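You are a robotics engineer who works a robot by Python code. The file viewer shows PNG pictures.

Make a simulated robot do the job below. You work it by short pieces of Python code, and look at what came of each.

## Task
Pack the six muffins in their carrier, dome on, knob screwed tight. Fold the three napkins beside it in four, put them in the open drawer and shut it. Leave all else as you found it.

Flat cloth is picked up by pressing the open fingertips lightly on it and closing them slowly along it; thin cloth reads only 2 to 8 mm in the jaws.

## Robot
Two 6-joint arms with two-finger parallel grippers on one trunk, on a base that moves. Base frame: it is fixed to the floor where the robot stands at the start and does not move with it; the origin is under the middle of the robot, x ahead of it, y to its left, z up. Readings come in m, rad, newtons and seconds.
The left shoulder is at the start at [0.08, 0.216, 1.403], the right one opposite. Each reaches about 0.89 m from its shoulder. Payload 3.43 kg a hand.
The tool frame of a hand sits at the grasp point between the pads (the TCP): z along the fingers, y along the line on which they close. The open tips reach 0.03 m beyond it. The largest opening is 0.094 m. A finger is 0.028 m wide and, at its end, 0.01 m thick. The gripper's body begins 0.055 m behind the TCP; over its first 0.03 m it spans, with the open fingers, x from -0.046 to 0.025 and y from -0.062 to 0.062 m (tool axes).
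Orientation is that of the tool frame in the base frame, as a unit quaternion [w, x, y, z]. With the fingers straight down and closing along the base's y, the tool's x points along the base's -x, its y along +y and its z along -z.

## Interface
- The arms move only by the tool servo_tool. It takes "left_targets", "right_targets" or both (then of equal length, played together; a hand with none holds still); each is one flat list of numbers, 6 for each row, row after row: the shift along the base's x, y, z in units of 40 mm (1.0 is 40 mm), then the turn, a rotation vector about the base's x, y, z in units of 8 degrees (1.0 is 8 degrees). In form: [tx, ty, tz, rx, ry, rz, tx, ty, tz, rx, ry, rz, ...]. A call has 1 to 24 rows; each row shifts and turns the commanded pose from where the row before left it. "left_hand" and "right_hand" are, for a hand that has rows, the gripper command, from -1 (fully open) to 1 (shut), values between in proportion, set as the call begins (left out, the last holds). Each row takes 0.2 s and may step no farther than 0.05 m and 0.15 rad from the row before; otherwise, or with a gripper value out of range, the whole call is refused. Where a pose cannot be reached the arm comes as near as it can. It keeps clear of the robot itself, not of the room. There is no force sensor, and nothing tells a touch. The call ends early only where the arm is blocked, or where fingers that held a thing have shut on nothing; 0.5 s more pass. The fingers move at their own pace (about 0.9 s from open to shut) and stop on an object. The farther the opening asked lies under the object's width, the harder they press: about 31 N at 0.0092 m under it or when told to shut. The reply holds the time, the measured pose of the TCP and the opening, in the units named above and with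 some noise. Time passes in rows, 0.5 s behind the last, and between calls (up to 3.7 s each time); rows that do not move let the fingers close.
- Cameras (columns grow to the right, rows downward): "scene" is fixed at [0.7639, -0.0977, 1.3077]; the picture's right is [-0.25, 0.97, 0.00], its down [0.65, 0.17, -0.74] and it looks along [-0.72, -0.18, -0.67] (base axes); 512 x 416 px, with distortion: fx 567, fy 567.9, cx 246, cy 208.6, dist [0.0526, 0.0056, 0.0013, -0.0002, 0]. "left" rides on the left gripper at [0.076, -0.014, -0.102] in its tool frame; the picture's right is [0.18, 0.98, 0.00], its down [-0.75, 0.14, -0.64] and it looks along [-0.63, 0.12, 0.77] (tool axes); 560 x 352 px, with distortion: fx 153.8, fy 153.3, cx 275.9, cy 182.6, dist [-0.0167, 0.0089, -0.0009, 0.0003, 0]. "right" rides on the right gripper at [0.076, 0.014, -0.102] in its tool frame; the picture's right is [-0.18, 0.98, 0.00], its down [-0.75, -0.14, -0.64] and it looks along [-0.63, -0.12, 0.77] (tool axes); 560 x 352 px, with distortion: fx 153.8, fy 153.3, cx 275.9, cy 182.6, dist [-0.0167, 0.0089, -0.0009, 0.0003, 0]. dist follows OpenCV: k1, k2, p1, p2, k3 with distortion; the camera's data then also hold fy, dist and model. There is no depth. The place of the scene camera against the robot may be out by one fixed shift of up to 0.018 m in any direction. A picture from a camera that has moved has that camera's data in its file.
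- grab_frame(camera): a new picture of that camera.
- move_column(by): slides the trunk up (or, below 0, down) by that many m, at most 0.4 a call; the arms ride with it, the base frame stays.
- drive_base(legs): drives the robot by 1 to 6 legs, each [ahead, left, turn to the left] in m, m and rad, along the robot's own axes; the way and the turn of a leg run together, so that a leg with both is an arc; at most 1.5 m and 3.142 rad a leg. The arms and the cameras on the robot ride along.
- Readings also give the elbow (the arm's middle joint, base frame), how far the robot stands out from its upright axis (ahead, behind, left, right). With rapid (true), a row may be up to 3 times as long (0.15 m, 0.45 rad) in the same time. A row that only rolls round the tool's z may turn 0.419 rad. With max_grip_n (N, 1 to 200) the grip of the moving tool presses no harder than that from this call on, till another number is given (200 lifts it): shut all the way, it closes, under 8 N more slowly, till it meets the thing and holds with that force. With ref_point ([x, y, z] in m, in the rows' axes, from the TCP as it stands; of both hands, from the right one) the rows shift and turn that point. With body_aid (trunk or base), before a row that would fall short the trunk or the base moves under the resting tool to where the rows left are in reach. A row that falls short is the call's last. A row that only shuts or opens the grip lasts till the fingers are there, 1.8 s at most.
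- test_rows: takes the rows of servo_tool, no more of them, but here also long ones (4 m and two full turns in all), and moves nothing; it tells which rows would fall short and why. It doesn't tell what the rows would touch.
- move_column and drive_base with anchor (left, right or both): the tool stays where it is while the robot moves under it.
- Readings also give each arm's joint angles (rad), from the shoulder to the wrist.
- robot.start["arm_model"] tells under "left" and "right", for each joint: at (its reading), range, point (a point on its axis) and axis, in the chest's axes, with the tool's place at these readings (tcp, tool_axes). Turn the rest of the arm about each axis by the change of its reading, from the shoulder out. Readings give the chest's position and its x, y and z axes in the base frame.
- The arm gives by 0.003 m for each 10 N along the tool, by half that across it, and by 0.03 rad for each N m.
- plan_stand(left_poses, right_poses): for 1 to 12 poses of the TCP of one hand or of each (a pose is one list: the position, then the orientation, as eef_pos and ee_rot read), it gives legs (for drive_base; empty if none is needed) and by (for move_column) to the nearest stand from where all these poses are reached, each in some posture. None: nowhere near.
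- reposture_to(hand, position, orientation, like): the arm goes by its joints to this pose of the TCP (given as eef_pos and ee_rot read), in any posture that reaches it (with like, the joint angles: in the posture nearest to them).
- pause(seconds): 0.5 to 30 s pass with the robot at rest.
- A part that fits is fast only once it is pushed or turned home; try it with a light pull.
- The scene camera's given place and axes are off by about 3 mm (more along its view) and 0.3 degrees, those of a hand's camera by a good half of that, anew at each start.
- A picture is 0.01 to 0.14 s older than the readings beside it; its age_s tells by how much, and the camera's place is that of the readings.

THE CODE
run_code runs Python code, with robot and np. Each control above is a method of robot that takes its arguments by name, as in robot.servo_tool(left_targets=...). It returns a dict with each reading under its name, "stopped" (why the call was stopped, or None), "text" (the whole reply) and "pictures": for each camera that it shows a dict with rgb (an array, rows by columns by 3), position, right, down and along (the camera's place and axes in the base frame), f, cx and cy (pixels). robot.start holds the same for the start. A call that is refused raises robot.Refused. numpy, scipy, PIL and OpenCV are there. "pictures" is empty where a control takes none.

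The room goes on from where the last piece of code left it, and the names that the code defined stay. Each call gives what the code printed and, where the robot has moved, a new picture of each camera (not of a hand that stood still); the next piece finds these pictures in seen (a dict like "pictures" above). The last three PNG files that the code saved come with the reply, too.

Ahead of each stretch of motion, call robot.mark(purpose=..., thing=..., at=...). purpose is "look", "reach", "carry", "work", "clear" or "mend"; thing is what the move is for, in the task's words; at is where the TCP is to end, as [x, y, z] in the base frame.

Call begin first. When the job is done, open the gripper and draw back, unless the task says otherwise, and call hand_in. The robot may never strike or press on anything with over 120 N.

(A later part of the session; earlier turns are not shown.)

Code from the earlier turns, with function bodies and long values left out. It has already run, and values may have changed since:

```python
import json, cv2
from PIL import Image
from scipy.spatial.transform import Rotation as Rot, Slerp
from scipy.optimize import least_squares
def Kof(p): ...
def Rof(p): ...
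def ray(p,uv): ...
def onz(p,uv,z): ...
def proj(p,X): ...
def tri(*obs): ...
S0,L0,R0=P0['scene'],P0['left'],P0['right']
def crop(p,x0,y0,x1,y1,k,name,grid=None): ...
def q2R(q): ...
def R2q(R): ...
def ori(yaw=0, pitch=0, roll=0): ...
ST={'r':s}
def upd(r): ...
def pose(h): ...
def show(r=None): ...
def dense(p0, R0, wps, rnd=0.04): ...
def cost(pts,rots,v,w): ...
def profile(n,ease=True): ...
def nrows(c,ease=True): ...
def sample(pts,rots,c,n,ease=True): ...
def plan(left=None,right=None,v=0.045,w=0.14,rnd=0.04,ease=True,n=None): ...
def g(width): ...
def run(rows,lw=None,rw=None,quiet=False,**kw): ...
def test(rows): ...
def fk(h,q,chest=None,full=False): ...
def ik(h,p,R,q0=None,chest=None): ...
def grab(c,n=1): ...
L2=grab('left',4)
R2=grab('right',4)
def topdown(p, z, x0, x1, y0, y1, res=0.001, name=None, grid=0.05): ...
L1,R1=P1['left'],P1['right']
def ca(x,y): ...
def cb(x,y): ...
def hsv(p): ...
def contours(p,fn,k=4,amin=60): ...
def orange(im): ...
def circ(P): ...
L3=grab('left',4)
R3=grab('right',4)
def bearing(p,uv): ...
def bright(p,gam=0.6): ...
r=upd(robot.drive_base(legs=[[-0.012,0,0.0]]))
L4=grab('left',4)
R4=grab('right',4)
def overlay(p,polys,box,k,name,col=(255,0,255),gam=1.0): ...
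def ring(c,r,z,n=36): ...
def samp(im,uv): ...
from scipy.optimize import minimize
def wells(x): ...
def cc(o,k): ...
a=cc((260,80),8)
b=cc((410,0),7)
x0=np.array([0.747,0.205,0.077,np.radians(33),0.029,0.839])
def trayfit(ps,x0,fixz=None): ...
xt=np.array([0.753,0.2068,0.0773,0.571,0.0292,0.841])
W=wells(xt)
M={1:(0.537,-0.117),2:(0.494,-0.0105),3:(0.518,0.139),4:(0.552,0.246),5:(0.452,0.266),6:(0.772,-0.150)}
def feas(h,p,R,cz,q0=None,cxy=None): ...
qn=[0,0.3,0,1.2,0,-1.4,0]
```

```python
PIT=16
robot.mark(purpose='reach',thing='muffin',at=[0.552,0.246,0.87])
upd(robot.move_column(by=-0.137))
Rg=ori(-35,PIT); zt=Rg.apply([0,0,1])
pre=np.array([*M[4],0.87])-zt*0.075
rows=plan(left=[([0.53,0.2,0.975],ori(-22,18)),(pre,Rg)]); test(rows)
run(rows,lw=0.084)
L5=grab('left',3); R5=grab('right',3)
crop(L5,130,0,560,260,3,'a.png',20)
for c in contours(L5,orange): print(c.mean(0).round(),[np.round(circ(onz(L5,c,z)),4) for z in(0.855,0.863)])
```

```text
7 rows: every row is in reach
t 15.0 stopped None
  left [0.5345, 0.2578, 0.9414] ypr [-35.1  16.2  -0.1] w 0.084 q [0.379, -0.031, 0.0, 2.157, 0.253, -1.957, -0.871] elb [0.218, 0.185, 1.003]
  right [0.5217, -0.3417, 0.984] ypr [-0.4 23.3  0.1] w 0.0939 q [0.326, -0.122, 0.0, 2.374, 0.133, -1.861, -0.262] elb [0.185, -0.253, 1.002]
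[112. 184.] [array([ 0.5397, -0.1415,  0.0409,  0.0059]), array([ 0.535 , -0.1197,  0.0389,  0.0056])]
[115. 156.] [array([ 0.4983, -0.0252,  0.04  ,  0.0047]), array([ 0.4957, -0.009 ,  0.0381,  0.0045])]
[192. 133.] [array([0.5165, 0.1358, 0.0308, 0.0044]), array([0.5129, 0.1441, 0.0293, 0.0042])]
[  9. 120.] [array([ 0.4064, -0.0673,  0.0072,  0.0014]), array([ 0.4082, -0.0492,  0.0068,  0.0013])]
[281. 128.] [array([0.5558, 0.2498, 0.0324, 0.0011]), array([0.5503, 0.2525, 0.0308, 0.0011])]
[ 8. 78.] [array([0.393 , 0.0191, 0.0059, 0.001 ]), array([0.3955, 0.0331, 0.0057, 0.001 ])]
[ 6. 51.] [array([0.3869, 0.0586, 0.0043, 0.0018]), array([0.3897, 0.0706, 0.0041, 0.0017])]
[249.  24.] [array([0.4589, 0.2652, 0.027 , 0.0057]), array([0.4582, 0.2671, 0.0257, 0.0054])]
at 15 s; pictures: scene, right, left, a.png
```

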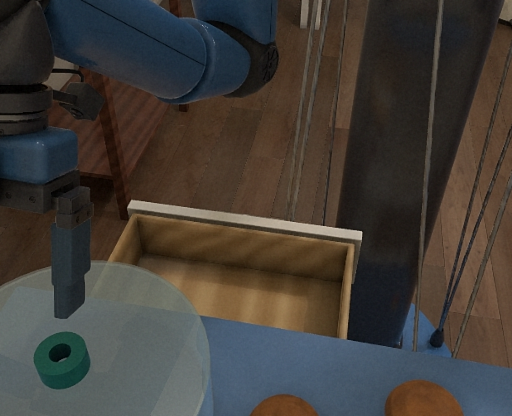

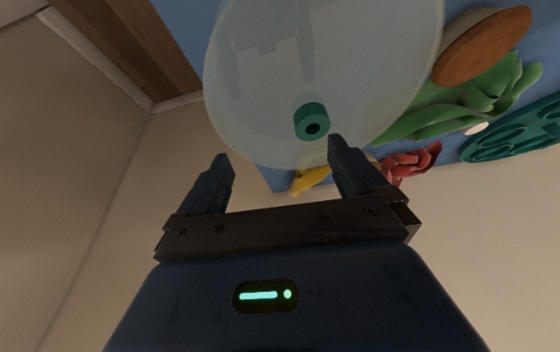

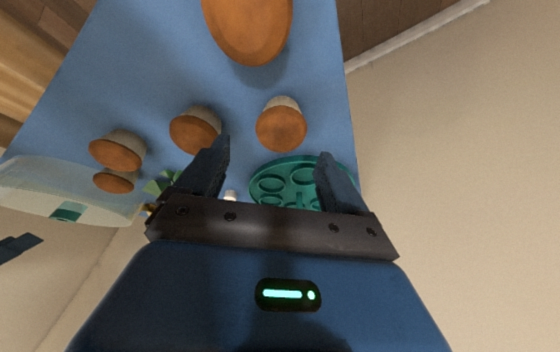

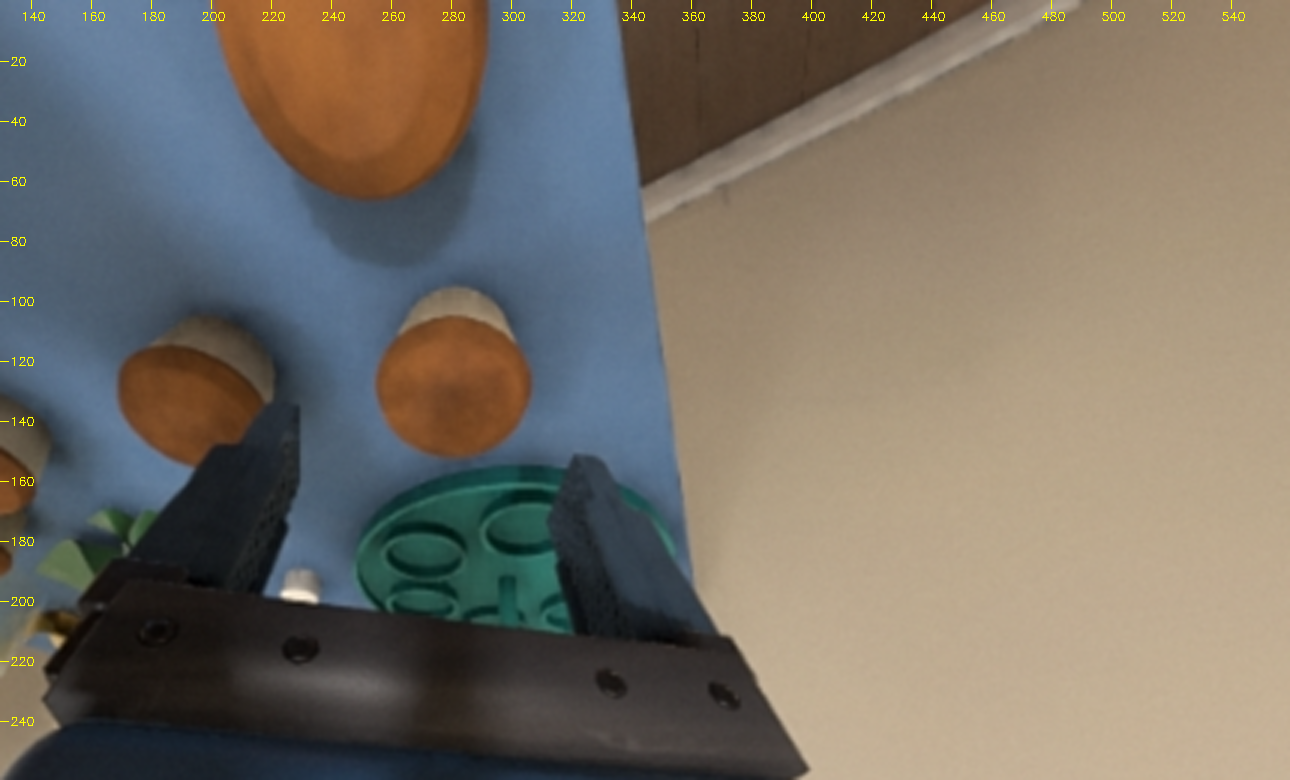

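```python
def tips(h,w=None):
    p,R=pose(h); w=ST['r'][h+'_width'] if w is None else w; o=[]
    for sg in(-1,1):
        for y in(w/2,w/2+0.01):
            o+= [[x,sg*y,0.03] for x in np.linspace(-0.014,0.014,8)]
        o+=[[0.014,sg*w/2,z] for z in np.linspace(-0.03,0.03,13)]
    return p+R.apply(o)
a=overlay(L5,[tips('left')],(180,110,380,220),7,'a.png',gam=0.6)
b=overlay(R5,[tips('right')],(180,110,380,220),7,'b.png',gam=0.6)
p,R=pose('left'); print(R.inv().apply(L5['position']-p),R.inv().apply(Rof(L5).T))
p,R=pose('right'); print(R.inv().apply(R5['position']-p),R.inv().apply(Rof(R5).T))
print(ST['r']['text'])
```

```text
[ 0.0758 -0.0141 -0.1026] [[ 0.1839  0.983  -0.0014]
 [-0.7535  0.14   -0.6424]
 [-0.6313  0.1191  0.7663]]
[ 0.0758  0.0141 -0.1027] [[-0.1838  0.983   0.001 ]
 [-0.7537 -0.1404 -0.642 ]
 [-0.631  -0.1188  0.7667]]
time_s: 15.0
left_eef_pos: [0.5345, 0.2578, 0.9414]
left_ee_rot: [0.134, 0.299, 0.944, -0.043]
left_width: 0.084
left_joint angles: [0.379, -0.031, 0.0, 2.157, 0.253, -1.957, -0.871]
left_elbow: [0.218, 0.185, 1.003]
right_eef_pos: [0.5217, -0.3417, 0.984]
right_ee_rot: [0.202, 0.003, 0.979, 0.0]
right_width: 0.0939
right_joint angles: [0.326, -0.122, 0.0, 2.374, 0.133, -1.861, -0.262]
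right_elbow: [0.185, -0.253, 1.002]
left joints allow a turn about the tool's z of: [2.094, -3.84]
trunk travel left (down, up): [-0.697, 0.143]
robot x, y, heading: [0.1133, -0.0414, -0.001]
stands out: [0.47, 0.39, 0.38, 0.36]
chest position: [0.1133, -0.0398, 1.3657]
chest axes: [[1.0, -0.0047, -0.0002], [0.0047, 1.0, 0.0], [0.0002, 0.0, 1.0]]
at 15 s; pictures: a.png, b.png
```

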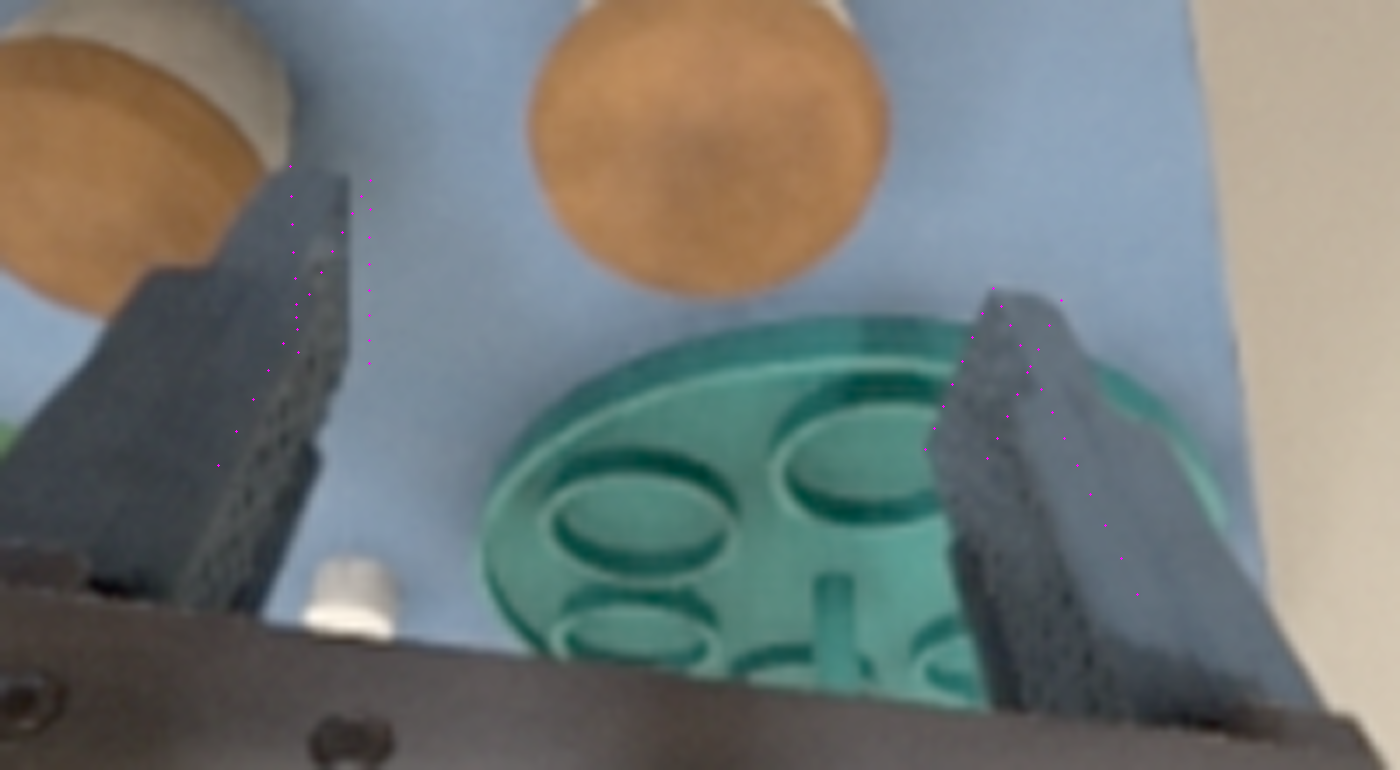

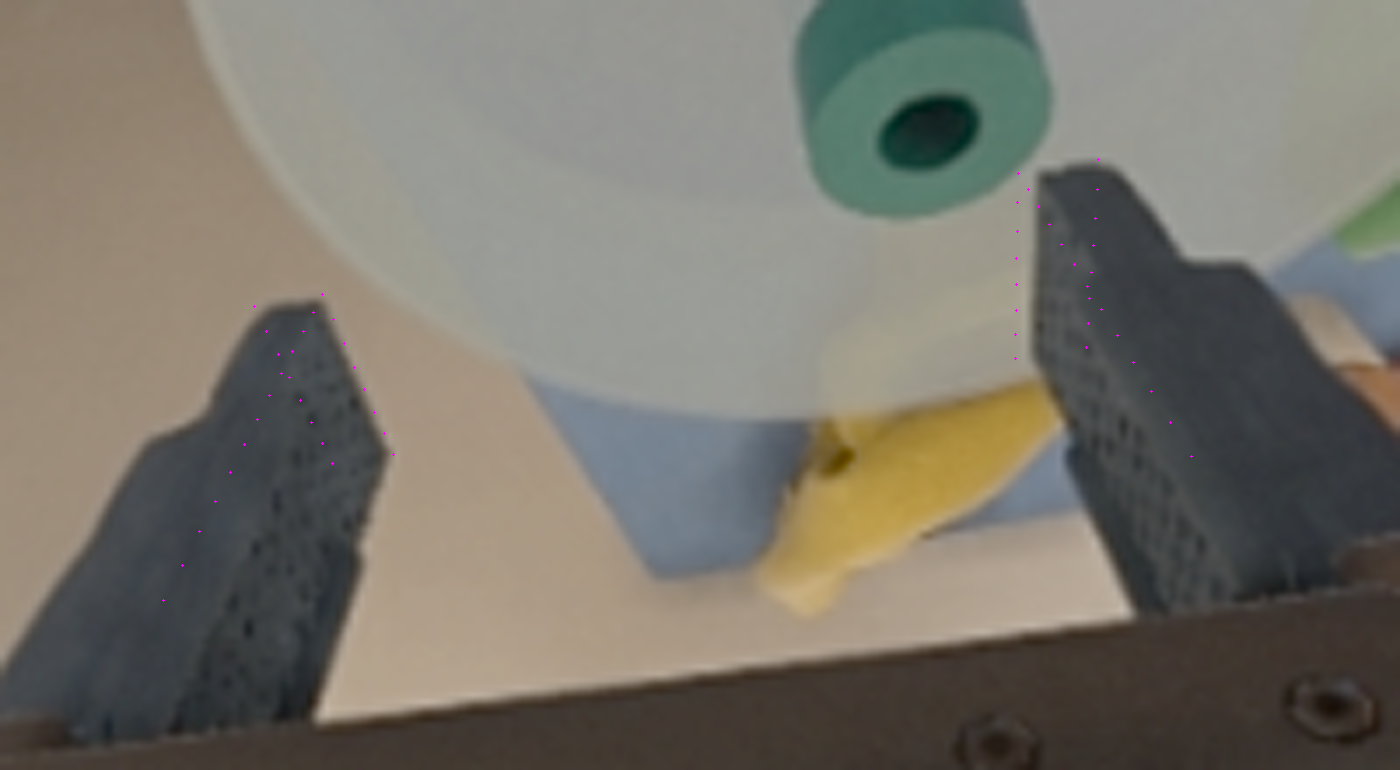

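```python
a5=cc((180,110),7); a4=cc((260,80),8)
print('well3',tri((L5,a5(640,522)),(L4,a4(485,330))))
print('well4',tri((L5,a5(634,636)),(L4,a4(322,457))))
print('post foot near side',tri((L5,a5(833,573)),(L4,a4(517,466))))
for ps in([L5],):
    print(trayfit([L2,L3,L4,L5],np.array([0.750,0.2062,0.0770,0.571,0.029,0.843])))
for z in(0.857,):
  for nm,p in(('L2',L2),('L3',L3),('L4',L4),('L1',L1),('L5',L5),('R3',R3)):
    for c in contours(p,orange):
        f=circ(onz(p,c,z))
        if 0.02<f[2]<0.045 and f[0]>0.42 and f[3]<0.0035: print(z,nm,np.round(f,4))
# table height from edges: side edge in L5, L1, L2, L3
for z in(0.815,0.82,0.825):
    print(z,onz(L5,[(334.5,0),(346,70),(357,160)],z)[:,:2].round(4).tolist(),onz(L2,[ca(1312,156),ca(1140,380),ca(955,622)],z)[:,:2].round(4).tolist())
```

```text
well3 (array([0.692 , 0.1666, 0.8317]), [array([0. , 0.1]), array([-0. , -0.1])])
well4 (array([0.7606, 0.1301, 0.8322]), [array([0. , 0.1]), array([-0. , -0.1])])
post foot near side (array([0.7574, 0.209 , 0.8222]), [array([-0., -0.]), array([0., 0.])])
(array([0.7523, 0.2059, 0.0769, 0.5706, 0.0288, 0.842 ]), np.float64(-43.14038848876953))
0.857 L2 [0.5531 0.2495 0.0306 0.0014]
0.857 L2 [0.5185 0.1404 0.03   0.0009]
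0.857 L2 [ 0.5384 -0.1206  0.0317  0.0014]
0.857 L2 [0.452  0.2697 0.0316 0.0019]
0.857 L2 [ 0.4953 -0.0116  0.0304  0.0008]
0.857 L3 [ 0.7757 -0.1538  0.0314  0.0017]
0.857 L3 [0.5537 0.2504 0.0313 0.0008]
0.857 L3 [0.5188 0.1408 0.0306 0.0003]
0.857 L4 [ 0.7748 -0.155   0.0307  0.0032]
0.857 L4 [0.5534 0.2505 0.0312 0.0008]
0.857 L4 [0.5185 0.1409 0.0306 0.0004]
0.857 L4 [ 0.5408 -0.1197  0.0298  0.0031]
0.857 L1 [0.4533 0.2739 0.035  0.0032]
0.857 L1 [ 0.4966 -0.011   0.0309  0.0012]
0.857 L5 [0.5544 0.2504 0.032  0.0011]
0.857 R3 [ 0.783  -0.1431  0.0337  0.0023]
0.815 [[0.4789, 0.3316], [0.5362, 0.3365], [0.6974, 0.343]] [[0.3876, 0.3252], [0.4883, 0.3305], [0.7187, 0.3415]]
0.82 [[0.478, 0.331], [0.5339, 0.3357], [0.6912, 0.3421]] [[0.3866, 0.3217], [0.486, 0.3269], [0.7132, 0.3378]]
0.825 [[0.4771, 0.3303], [0.5316, 0.3349], [0.685, 0.3411]] [[0.3856, 0.3182], [0.4836, 0.3234], [0.7078, 0.3341]]
at 15 s; pictures: none, as the robot has not moved
```

```python
M={1:(0.540,-0.119),2:(0.496,-0.0105),3:(0.5187,0.1415),4:(0.554,0.251),5:(0.4525,0.2705),6:(0.776,-0.152)}
def muf(c,zt=0.819): return [ring(c,0.0225,zt,24),ring(c,0.029,zt+0.035,24),ring(c,0.02,zt+0.047,24)]
a=overlay(L5,muf(M[2])+muf(M[3])+muf(M[4]),(80,85,320,200),6,'a.png',col=(0,255,255),gam=0.7)
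b=overlay(L0,muf(M[5]),(400,170,520,260),9,'b.png',col=(0,255,255),gam=0.7)
```

```text
at 15 s; pictures: a.png, b.png
```

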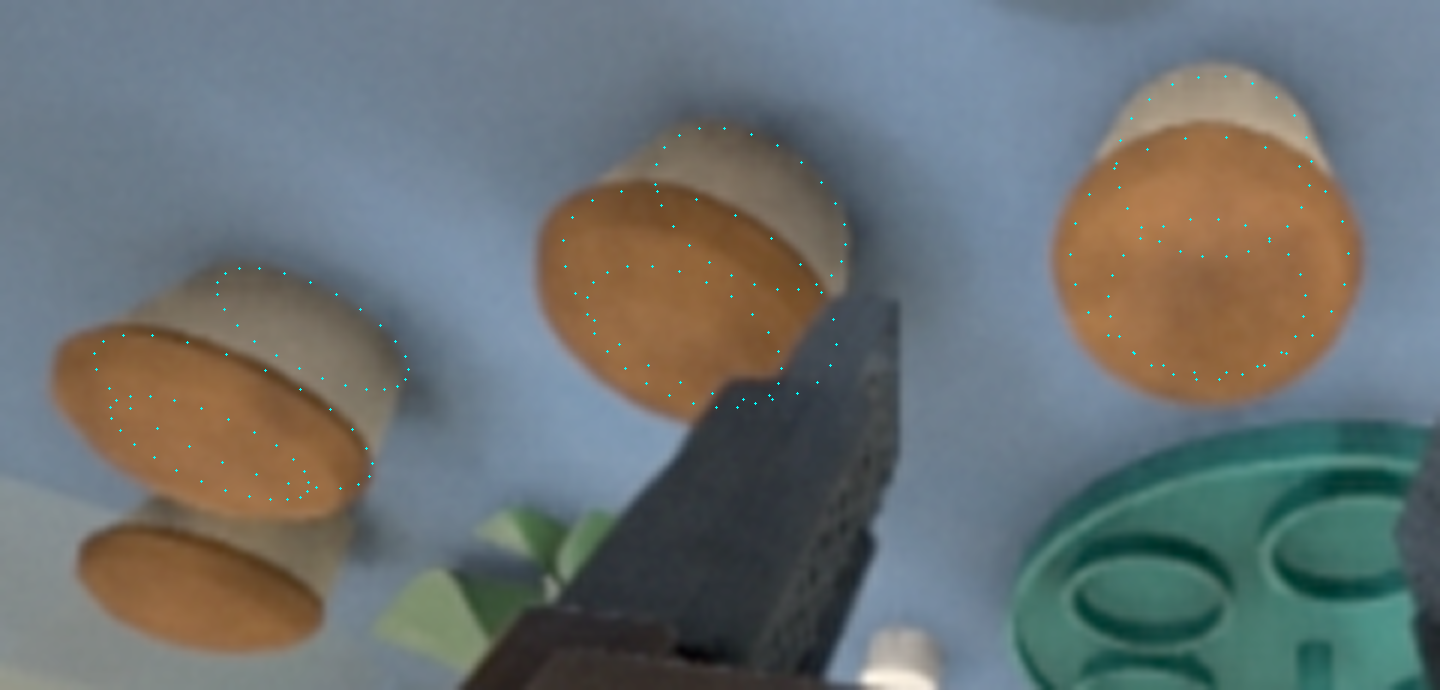

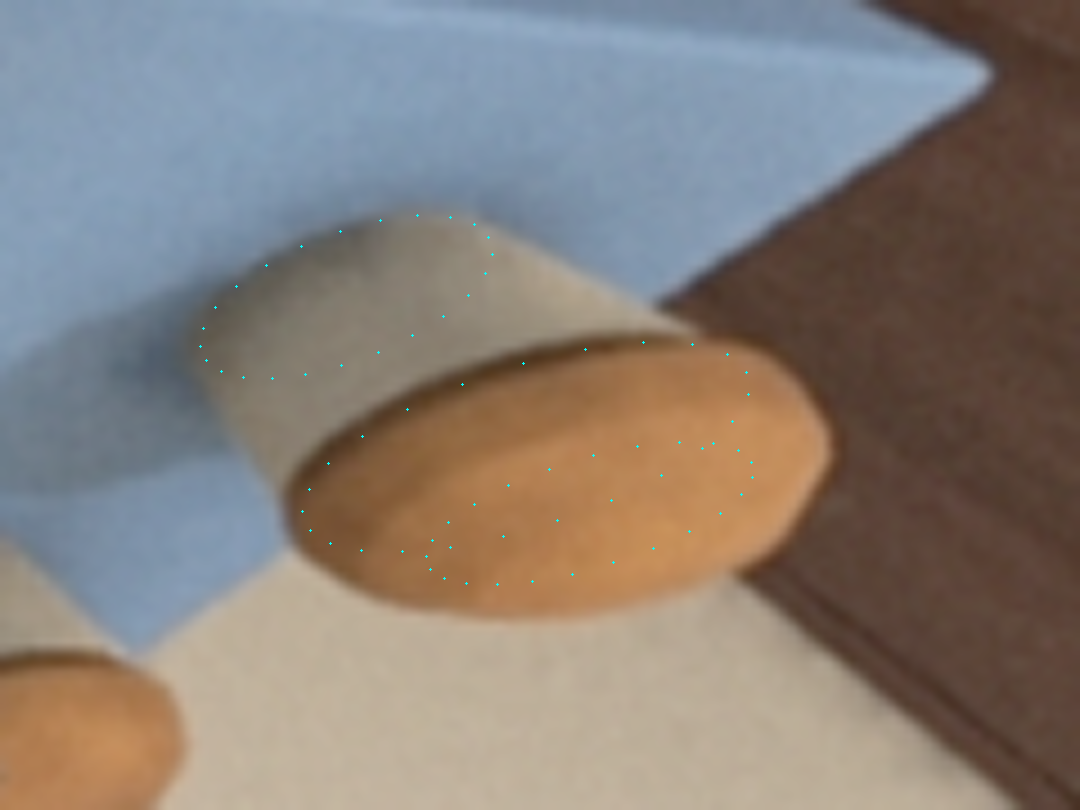

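```python
def hold(h,w,n=1,**kw):
    return run({h:np.zeros((n,6))},**{h[0]+'w':w},**kw)
def mgrasp(c,R,zc=0.857,dz=0.018): return np.array([c[0],c[1],zc])-R.apply([0,0,1])*dz
gp=mgrasp(M[4],Rg); print(gp)
run(plan(left=[(gp,Rg)],v=0.03))
G0=grab('left',2)
r=hold('left',0.0,1,max_grip_n=4); print(r['text'][:120])
G1=grab('left',2)
a=overlay(G0,muf(M[4])[:1]+[ring(M[4],0.031,0.857)],(180,90,380,230),4,None);b=overlay(G1,[ring(M[4],0.031,0.857)],(180,90,380,230),4,None)
Image.fromarray(np.hstack([a,b])).save('a.png')
```

```text
[0.5499 0.2538 0.8743]
t 16.1 stopped None
  left [0.5495, 0.2536, 0.8735] ypr [-34.8  15.7   0.1] w 0.084 q [0.346, -0.058, 0.0, 1.963, 0.223, -1.737, -0.892] elb [0.209, 0.181, 1.002]
  right [0.5216, -0.3417, 0.984] ypr [-0.4 23.3  0.1] w 0.0939 q [0.326, -0.122, 0.0, 2.374, 0.133, -1.861, -0.262] elb [0.185, -0.253, 1.002]
t 19.5 stopped None
  left [0.5502, 0.2536, 0.8741] ypr [-34.8  15.6   0.1] w 0.0583 q [0.344, -0.054, 0.0, 1.962, 0.223, -1.74, -0.89] elb [0.21, 0.181, 1.002]
  right [0.5217, -0.3417, 0.9839] ypr [-0.4 23.3  0.1] w 0.0939 q [0.326, -0.122, 0.0, 2.374, 0.133, -1.861, -0.262] elb [0.185, -0.253, 1.002]
time_s: 19.5
left_eef_pos: [0.5502, 0.2536, 0.8741]
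left_ee_rot: [0.13, 0.296, 0.945, -0.04]
left_width: 0.0583
left_joi
at 20 s; pictures: scene, left, a.png
```

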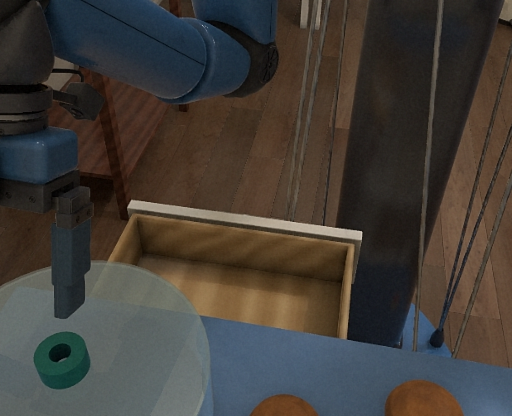

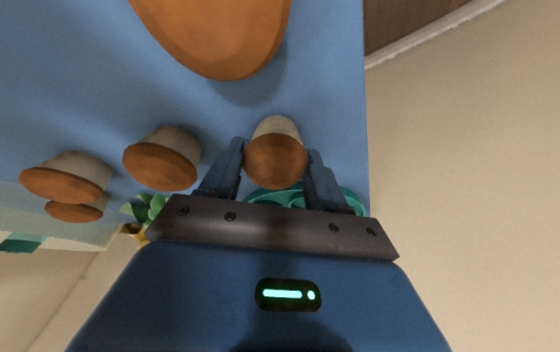

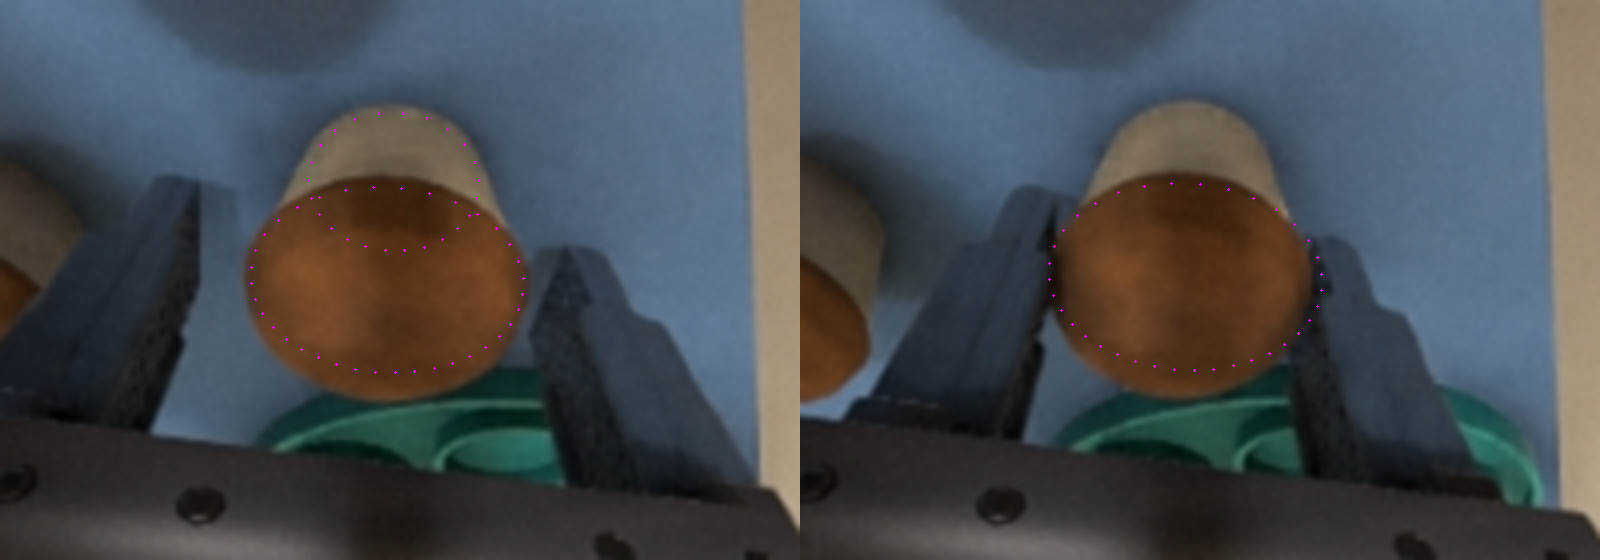

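```python
Rw=ori(-57,PIT); wp=mgrasp(W[0],Rw,0.862)
robot.mark(purpose='carry',thing='muffin',at=wp.round(3).tolist())
p0,_=pose('left')
rows=plan(left=[(p0+[0.005,0,0.06],Rg),([0.745,0.305,0.945],ori(-50,PIT)),(wp+[0,0,0.04],Rw)]); test(rows)
run(rows)
L6=grab('left',3)
xf,sc=trayfit([L6],np.array([0.753,0.2068,0.0773,0.571,0.029,0.84])); print(xf,sc)
overlay(L6,[ring(w,xt[4],xt[5],24) for w in wells(xt)],(60,20,400,230),4,'a.png',gam=0.7)
```

```text
9 rows: every row is in reach
STOPPED stopped in row 9 (left hand): the held thing left the tool; the commanded pose is now the measured one
time_s: 22.4
left_eef_pos: [0.8151, 0.2525, 0.9191]
left_ee_rot: [0.124, 0.472, 0.87, -0.065]
left_width: 0.048
left_joint angles: [0.213, 0.787, 0.0, 0.838, 0.26, -1.518, -1.201]
left_elbow: [0.471, 0.234, 1.136]
right_eef_pos: [0.5215, -0.3418, 0.9838]
right_ee_rot: [0.202, 0.003, 0.979, 0.0]
right_width: 0.0939
right_joint angles: [0.328, -0.124, 0.0, 2.374, 0.133, -1.861, -0.264]
right_elbow: [0.185, -0.253, 1.002]
left joints allow a turn about the tool's z of: [1.745, -4.189]
trunk travel left (down, up): [-0.697, 0.143]
robot x, y, heading: [0.1133, -0.0414, -0.001]
stands out: [0.75, 0.39, 0.4, 0.36]
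chest position: [0.1135, -0.0398, 1.3657]
chest axes: [[1.0, -0.0047, -0.0003], [0.0047, 1.0, 0.0], [0.0003, 0.0, 1.0]]
stopped in row 9 (left hand): the held thing left the tool; the commanded pose is now the measured one
t 22.4 stopped stopped in row 9 (left hand): the held thing left the tool; the commanded pose is now the measured one
  left [0.8151, 0.2525, 0.9191] ypr [-57.   16.1   0.2] w 0.048 q [0.213, 0.787, 0.0, 0.838, 0.26, -1.518, -1.201] elb [0.471, 0.234, 1.136]
  right [0.5215, -0.3418, 0.9838] ypr [-0.4 23.3  0.1] w 0.0939 q [0.328, -0.124, 0.0, 2.374, 0.133, -1.861, -0.264] elb [0.185, -0.253, 1.002]
[0.7562 0.2135 0.0765 0.5669 0.0292 0.8407] -37.09757995605469
at 23 s; pictures: scene, left, a.png
```

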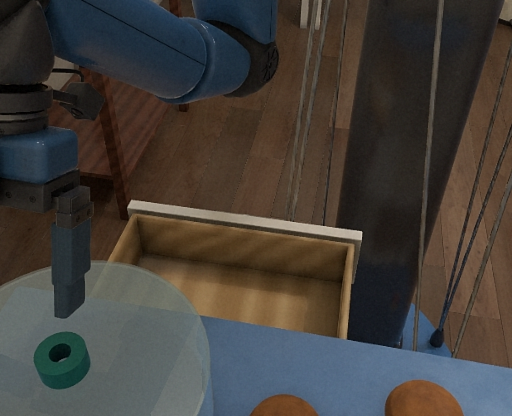

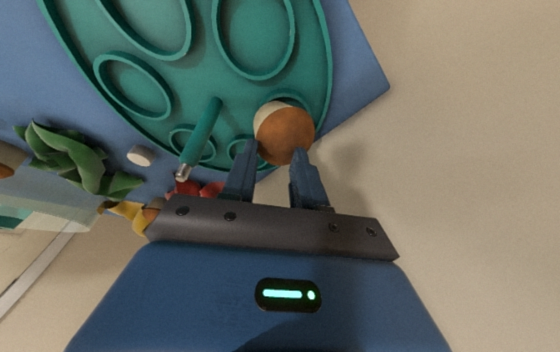

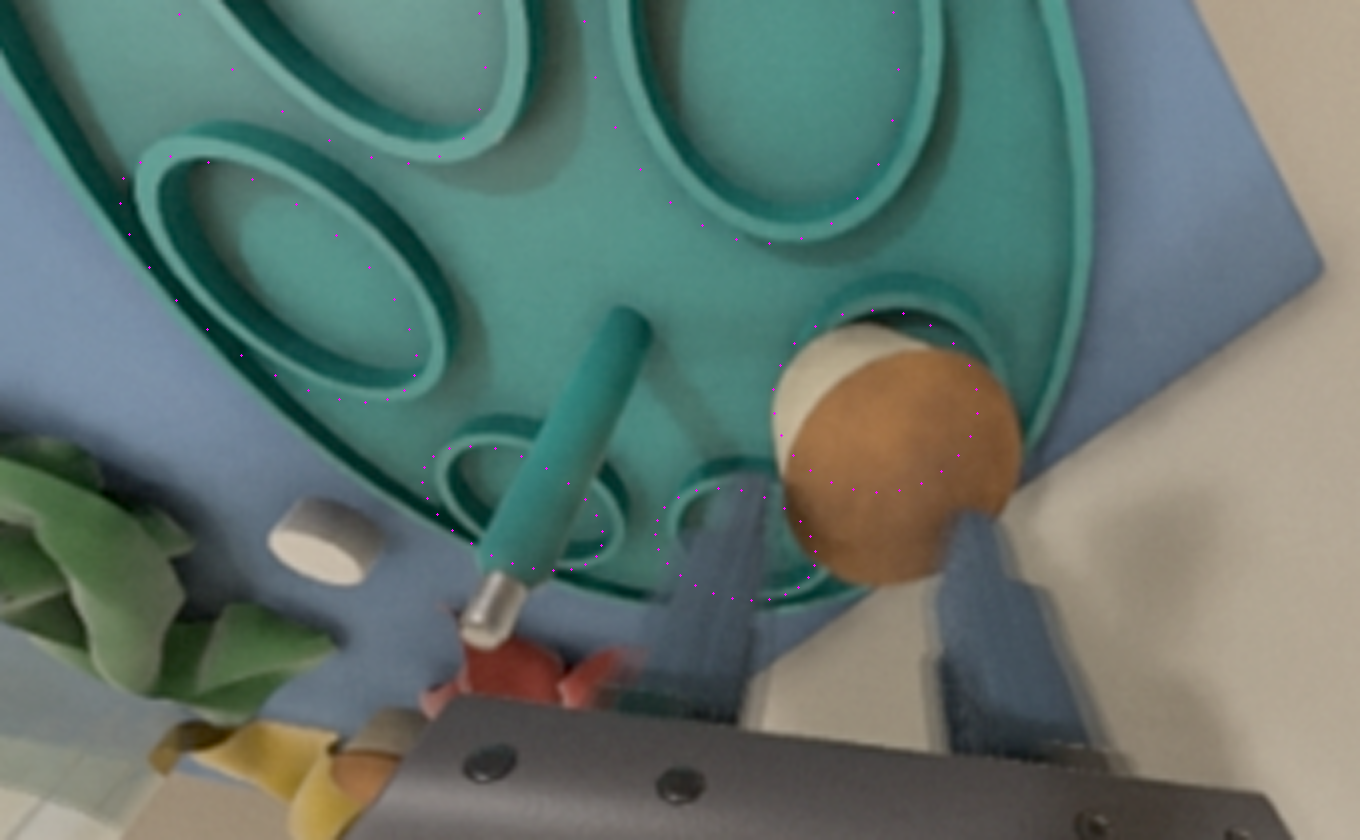

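```python
L7=grab('left',4)
crop(L7,200,60,360,200,8,'a.png',10)
for z in (0.832,0.836,0.84):
    print(z,trayfit([L7],np.array([0.756,0.21,0.0783,0.57,0.0295,z]),z),trayfit([L4],np.array([0.756,0.209,0.0783,0.57,0.0295,z]),z))
for c in contours(L7,orange): print(c.mean(0).round(),[np.round(circ(onz(L7,c,z)),4) for z in(0.862,0.868)])
print(L7['position'])
```

```text
0.832 (array([0.7568, 0.2074, 0.0806, 0.5671, 0.0306, 0.8307]), np.float64(-38.51789855957031)) (array([0.7618, 0.211 , 0.0791, 0.5711, 0.0298, 0.8281]), np.float64(-16.648048400878906))
0.836 (array([0.7566, 0.2103, 0.0787, 0.5673, 0.0298, 0.8348]), np.float64(-38.73270034790039)) (array([0.758 , 0.2089, 0.0782, 0.571 , 0.0294, 0.8364]), np.float64(-16.95357322692871))
0.84 (array([0.7556, 0.2133, 0.0771, 0.5725, 0.0291, 0.8404]), np.float64(-38.93731689453125)) (array([0.7541, 0.2069, 0.0773, 0.5707, 0.0291, 0.847 ]), np.float64(-17.24658966064453))
[150. 213.] [array([ 0.7748, -0.1544,  0.047 ,  0.0158]), array([ 0.7736, -0.133 ,  0.0449,  0.0151])]
[  5. 171.] [array([ 0.5483, -0.1141,  0.0259,  0.0061]), array([ 0.5571, -0.0945,  0.0247,  0.0058])]
[286. 132.] [array([0.8255, 0.2555, 0.0294, 0.0066]), array([0.8221, 0.2588, 0.0281, 0.0063])]
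[0.7473 0.3298 0.9977]
at 25 s; pictures: a.png
```

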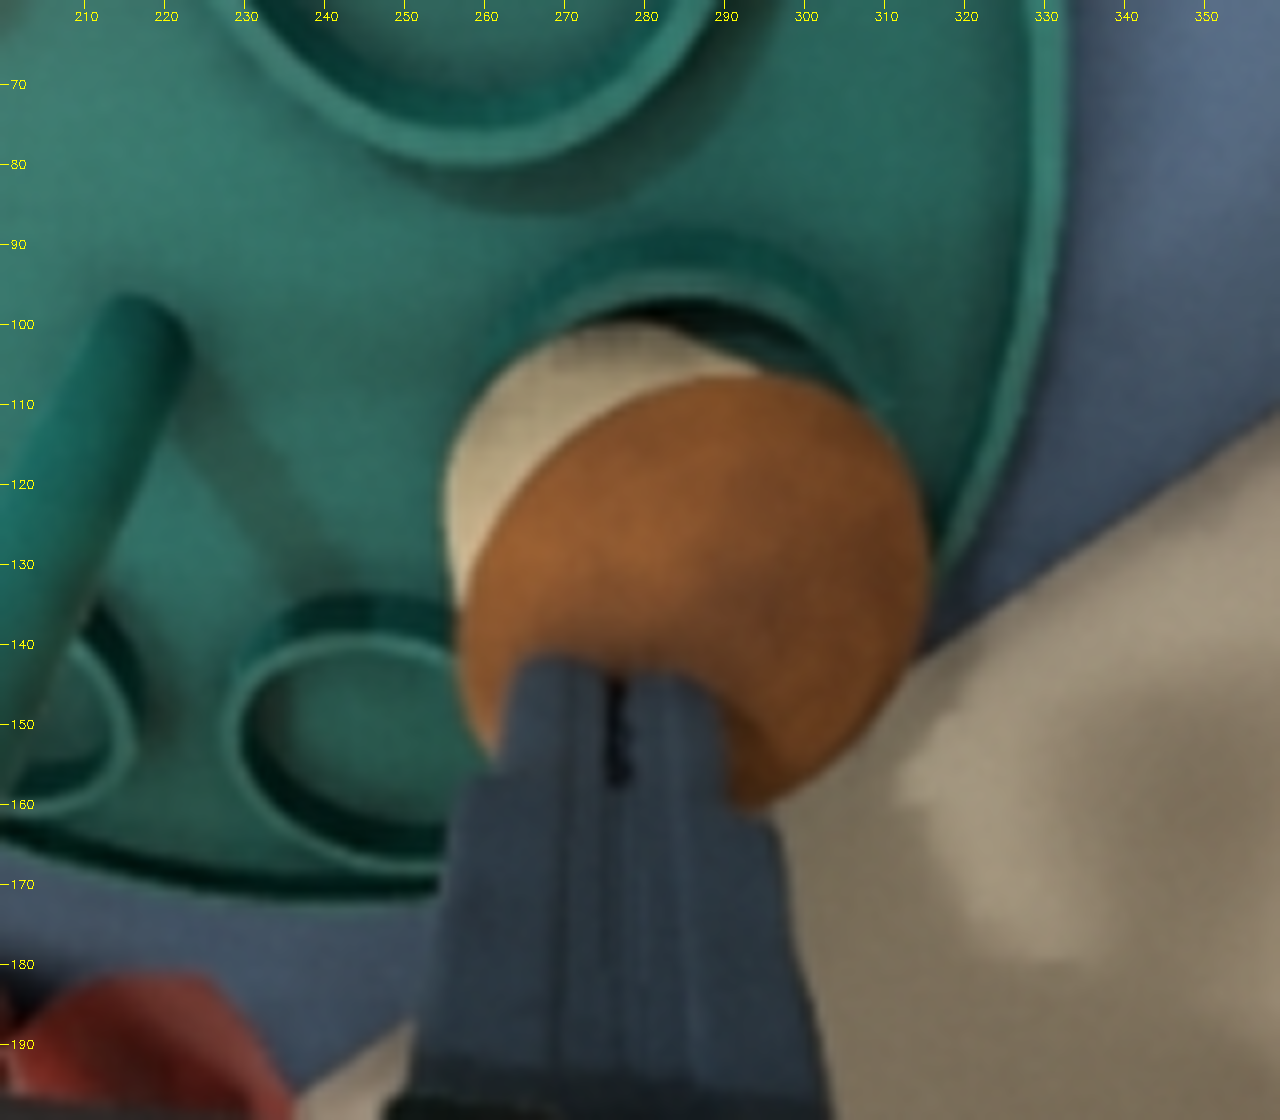

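```python
xt=np.array([0.7572,0.2096,0.0785,0.569,0.0297,0.8355]); W=wells(xt); TC=xt[:2].copy(); print(np.array(W))
print('table back corner',onz(L6,(60+1322/4,20+266/4),0.818),onz(L6,(60+760/4,20+665/4),0.818),onz(R4,(270,161),0.818))
PROF=[(0.024,0.0),(0.0305,0.037),(0.030,0.041),(0.024,0.049),(0.012,0.053)]
def mpts(c,rv,prof=PROF):
    R=Rot.from_rotvec([rv[0],rv[1],0]); return [np.array(c)+R.apply(ring((0,0),r,z,40)) for r,z in prof]
def sil_res(p,rings,uv):
    h=cv2.convexHull(proj(p,np.vstack(rings)).astype(np.float32))
    return np.array([cv2.pointPolygonTest(h,(float(u[0]),float(u[1])),True) for u in uv])
c8=cc((200,60),8)
cup=[c8(*u) for u in[(460,580),(445,500),(460,435),(500,380),(560,337),(630,322),(690,335),(740,360)]]
cap=[c8(*u) for u in[(458,640),(475,560),(520,490),(600,420),(690,380),(770,378),(850,410),(910,480),(932,570),(915,660),(860,745),(790,795),(475,720)]]
def fm(x):
    r=mpts(x[:3],x[3:5]); return np.r_[sil_res(L7,r[:2],cup),sil_res(L7,r[1:],cap),(x[2]-0.829)/0.002]
f=least_squares(fm,[0.82,0.25,0.829,-0.1,0.15],diff_step=None,x_scale=[.001,.001,.001,.02,.02],jac='3-point',method='trf') 
f=least_squares(lambda u:fm(np.array([0.82,0.25,0.829,-0.1,0.15])+(u-100)*[.001,.001,.001,.02,.02]),np.full(5,100.),diff_step=1e-3)
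x=np.array([0.82,0.25,0.829,-0.1,0.15])+(f.x-100)*[.001,.001,.001,.02,.02]; print(x,f.fun.round(1))
rr=mpts(x[:3],x[3:5]); print('base',rr[0].mean(0)[:2]-W[0],'cap',rr[1].mean(0)[:2]-W[0],rr[1].mean(0)[2])
overlay(L7,rr+[ring(W[0],0.0297,0.8355)],(200,60,360,200),6,'a.png')
```

```text
[[0.8233 0.2519]
 [0.7536 0.288 ]
 [0.6875 0.2457]
 [0.6911 0.1673]
 [0.7608 0.1312]
 [0.8269 0.1735]]
table back corner [0.8814 0.3513 0.818 ] [0.8937 0.0802 0.818 ] [ 0.9244 -0.4162  0.818 ]
[ 0.8168  0.245   0.8349 -0.3344  0.1571] [ 0.2 -1.  -0.8 -0.2  0.   0.2  0.1  0.4 -0.7 -0.5  0.1  0.2 -0.2 -0.1 -0.1 -0.5 -0.9 -1.5 -0.8 -0.1 -0.8  3. ]
base [-0.0066 -0.0069] cap [-0.0009  0.0052] 0.8694367882413576
at 25 s; pictures: a.png
```

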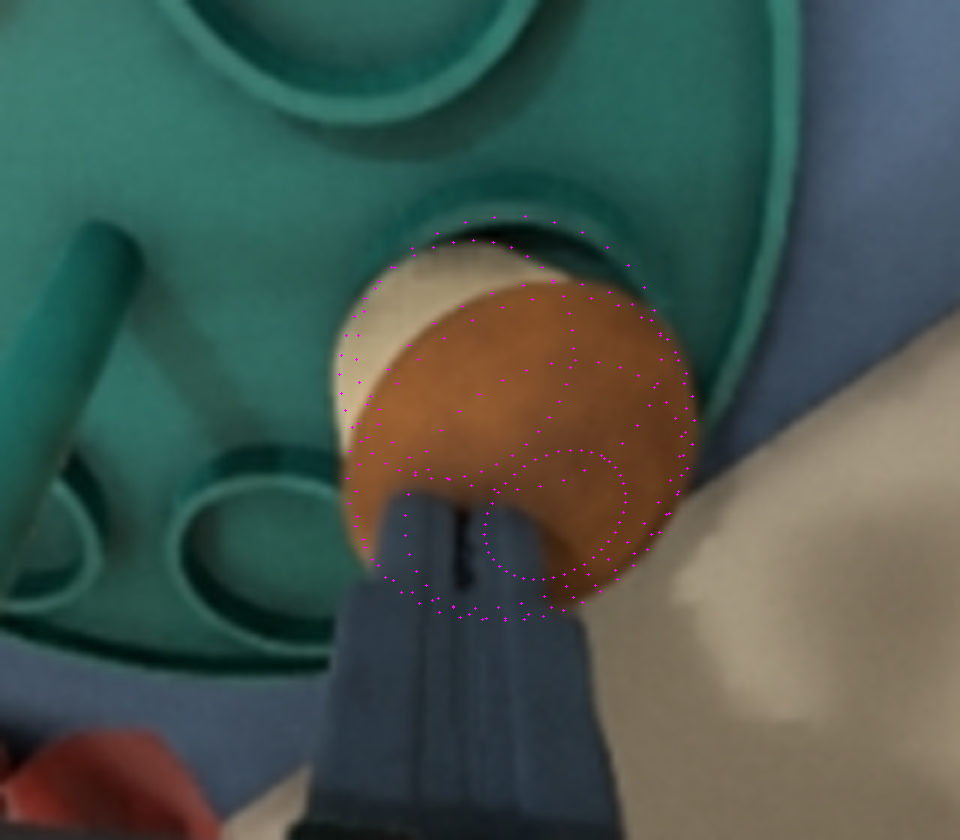

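```python
u0=np.array([np.cos(xt[3]),np.sin(xt[3]),0]); zt=Rw.apply([0,0,1])
tipc=np.array([*W[0],0.8415])-0.001*u0+np.array([0.539,-0.842,0])*0.003
gp=tipc-0.03*zt; print(gp)
robot.mark(purpose='mend',thing='muffin tilted in its well',at=gp.round(3).tolist())
hold('left',0.080,1,max_grip_n=30,quiet=True)
print(ST['r']['left_width'])
run(plan(left=[(gp+[0,0,0.035],Rw),(gp,Rw)],v=0.02))
G0=grab('left',2); crop(G0,180,80,380,230,5,'a.png',10)
```

```text
[0.8196 0.2558 0.8703]
0.08
t 27.5 stopped None
  left [0.8205, 0.2561, 0.8702] ypr [-56.9  16.4  -0.1] w 0.08 q [0.218, 0.888, 0.0, 0.485, 0.279, -1.281, -1.278] elb [0.492, 0.24, 1.166]
  right [0.5215, -0.3418, 0.9838] ypr [-0.4 23.3  0.1] w 0.0939 q [0.328, -0.124, 0.0, 2.374, 0.133, -1.861, -0.264] elb [0.185, -0.253, 1.002]
at 27 s; pictures: scene, left, a.png
```

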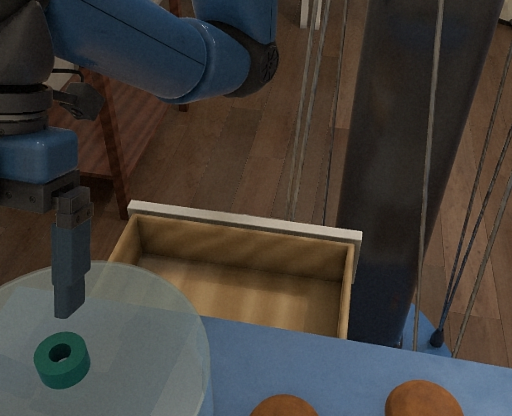

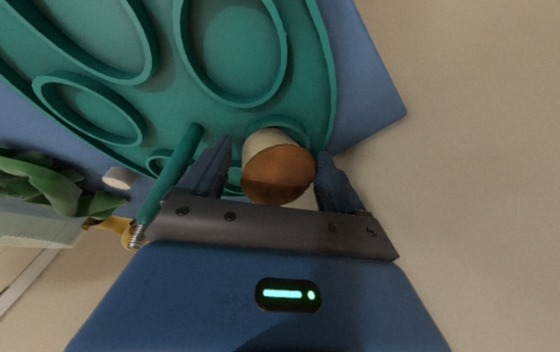

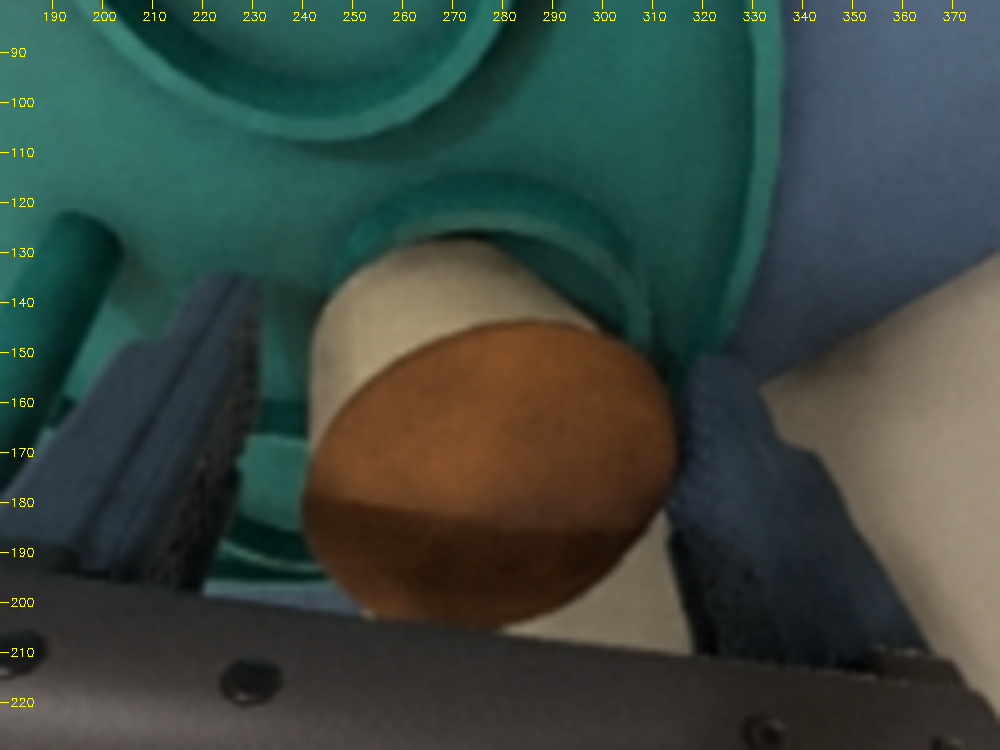

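```python
p,R=pose('left')
rows=plan(left=[(gp+0.003*u0,Rw)],n=2)
run(rows,lw=0.05,max_grip_n=6,quiet=True)
hold('left',0.05,1,max_grip_n=6)
G1=grab('left',2); crop(G1,180,80,380,230,5,'a.png',10)
```

```text
t 29.3 stopped None
  left [0.8218, 0.2568, 0.8709] ypr [-57.   16.1   0.1] w 0.0614 q [0.216, 0.895, 0.0, 0.473, 0.271, -1.276, -1.274] elb [0.493, 0.24, 1.168]
  right [0.5216, -0.3418, 0.9838] ypr [-0.4 23.3  0.1] w 0.0939 q [0.328, -0.124, 0.0, 2.374, 0.133, -1.861, -0.264] elb [0.185, -0.253, 1.002]
at 29 s; pictures: scene, left, a.png
```

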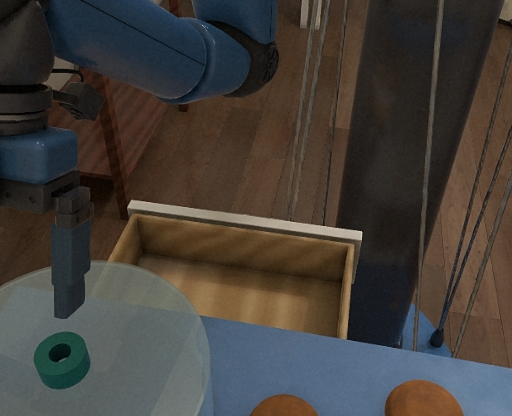

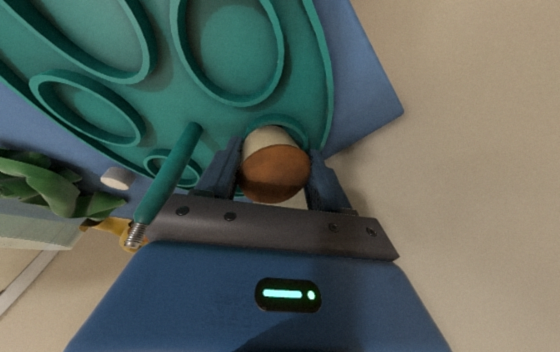

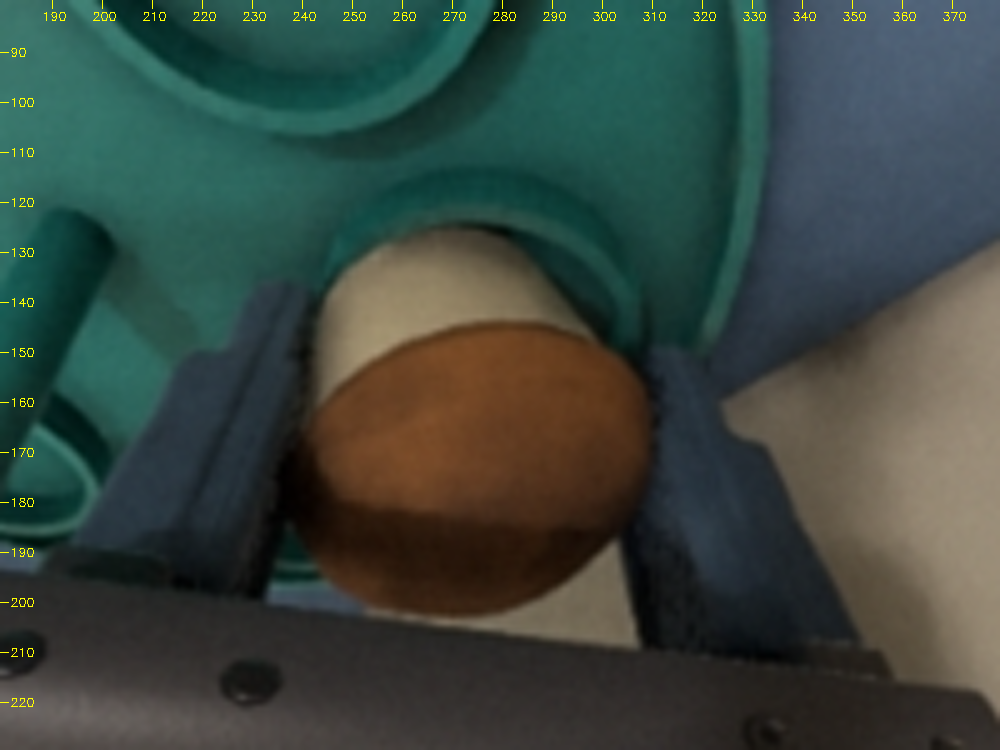

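```python
G2=grab('left',3)
c5=cc((180,80),5)
cup=[c5(*u) for u in[(317,380),(318,320),(335,280),(380,248),(430,230),(475,228),(520,255),(560,295)]]
cap=[c5(*u) for u in[(297,470),(325,400),(400,350),(480,324),(550,325),(615,355),(648,410),(635,490),(590,555),(520,600),(440,617),(370,602),(315,550)]]
def fitm(p,cup,cap,x0,zs=0.003):
    sc=np.array([.001,.001,.001,.02,.02])
    def fm(x):
        r=mpts(x[:3],x[3:5]); return np.r_[sil_res(p,r[:2],cup),sil_res(p,r[1:],cap),(x[2]-x0[2])/zs]
    f=least_squares(lambda u:fm(np.array(x0)+(u-100)*sc),np.full(5,100.),diff_step=1e-3)
    return np.array(x0)+(f.x-100)*sc,f.fun
x,fun=fitm(G1,cup,cap,[0.819,0.247,0.833,-0.2,0.15]); print(x,fun.round(1))
rr=mpts(x[:3],x[3:5]); print('base',rr[0].mean(0)[:2]-W[0],'cap',rr[1].mean(0)[:2]-W[0],rr[1].mean(0)[2])
overlay(G2,rr+[ring(W[0],0.0297,0.8355),ring(W[1],0.0297,0.8355)],(180,80,380,230),6,'a.png')
print(robot.grab_frame(camera='left').get('left_width'))
```

```text
[ 0.8176  0.2456  0.8337 -0.2555  0.1382] [ 2.   0.2 -0.4  0.3 -0.2 -1.   0.1 -0.   0.7 -0.4  0.4 -0.2 -0.4 -0.1  0.1  1.   1.3  0.  -1.1 -1.9 -0.2  0.2]
base [-0.0058 -0.0063] cap [-0.0007  0.0031] 0.8691438414143846
None
at 29 s; pictures: a.png
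```

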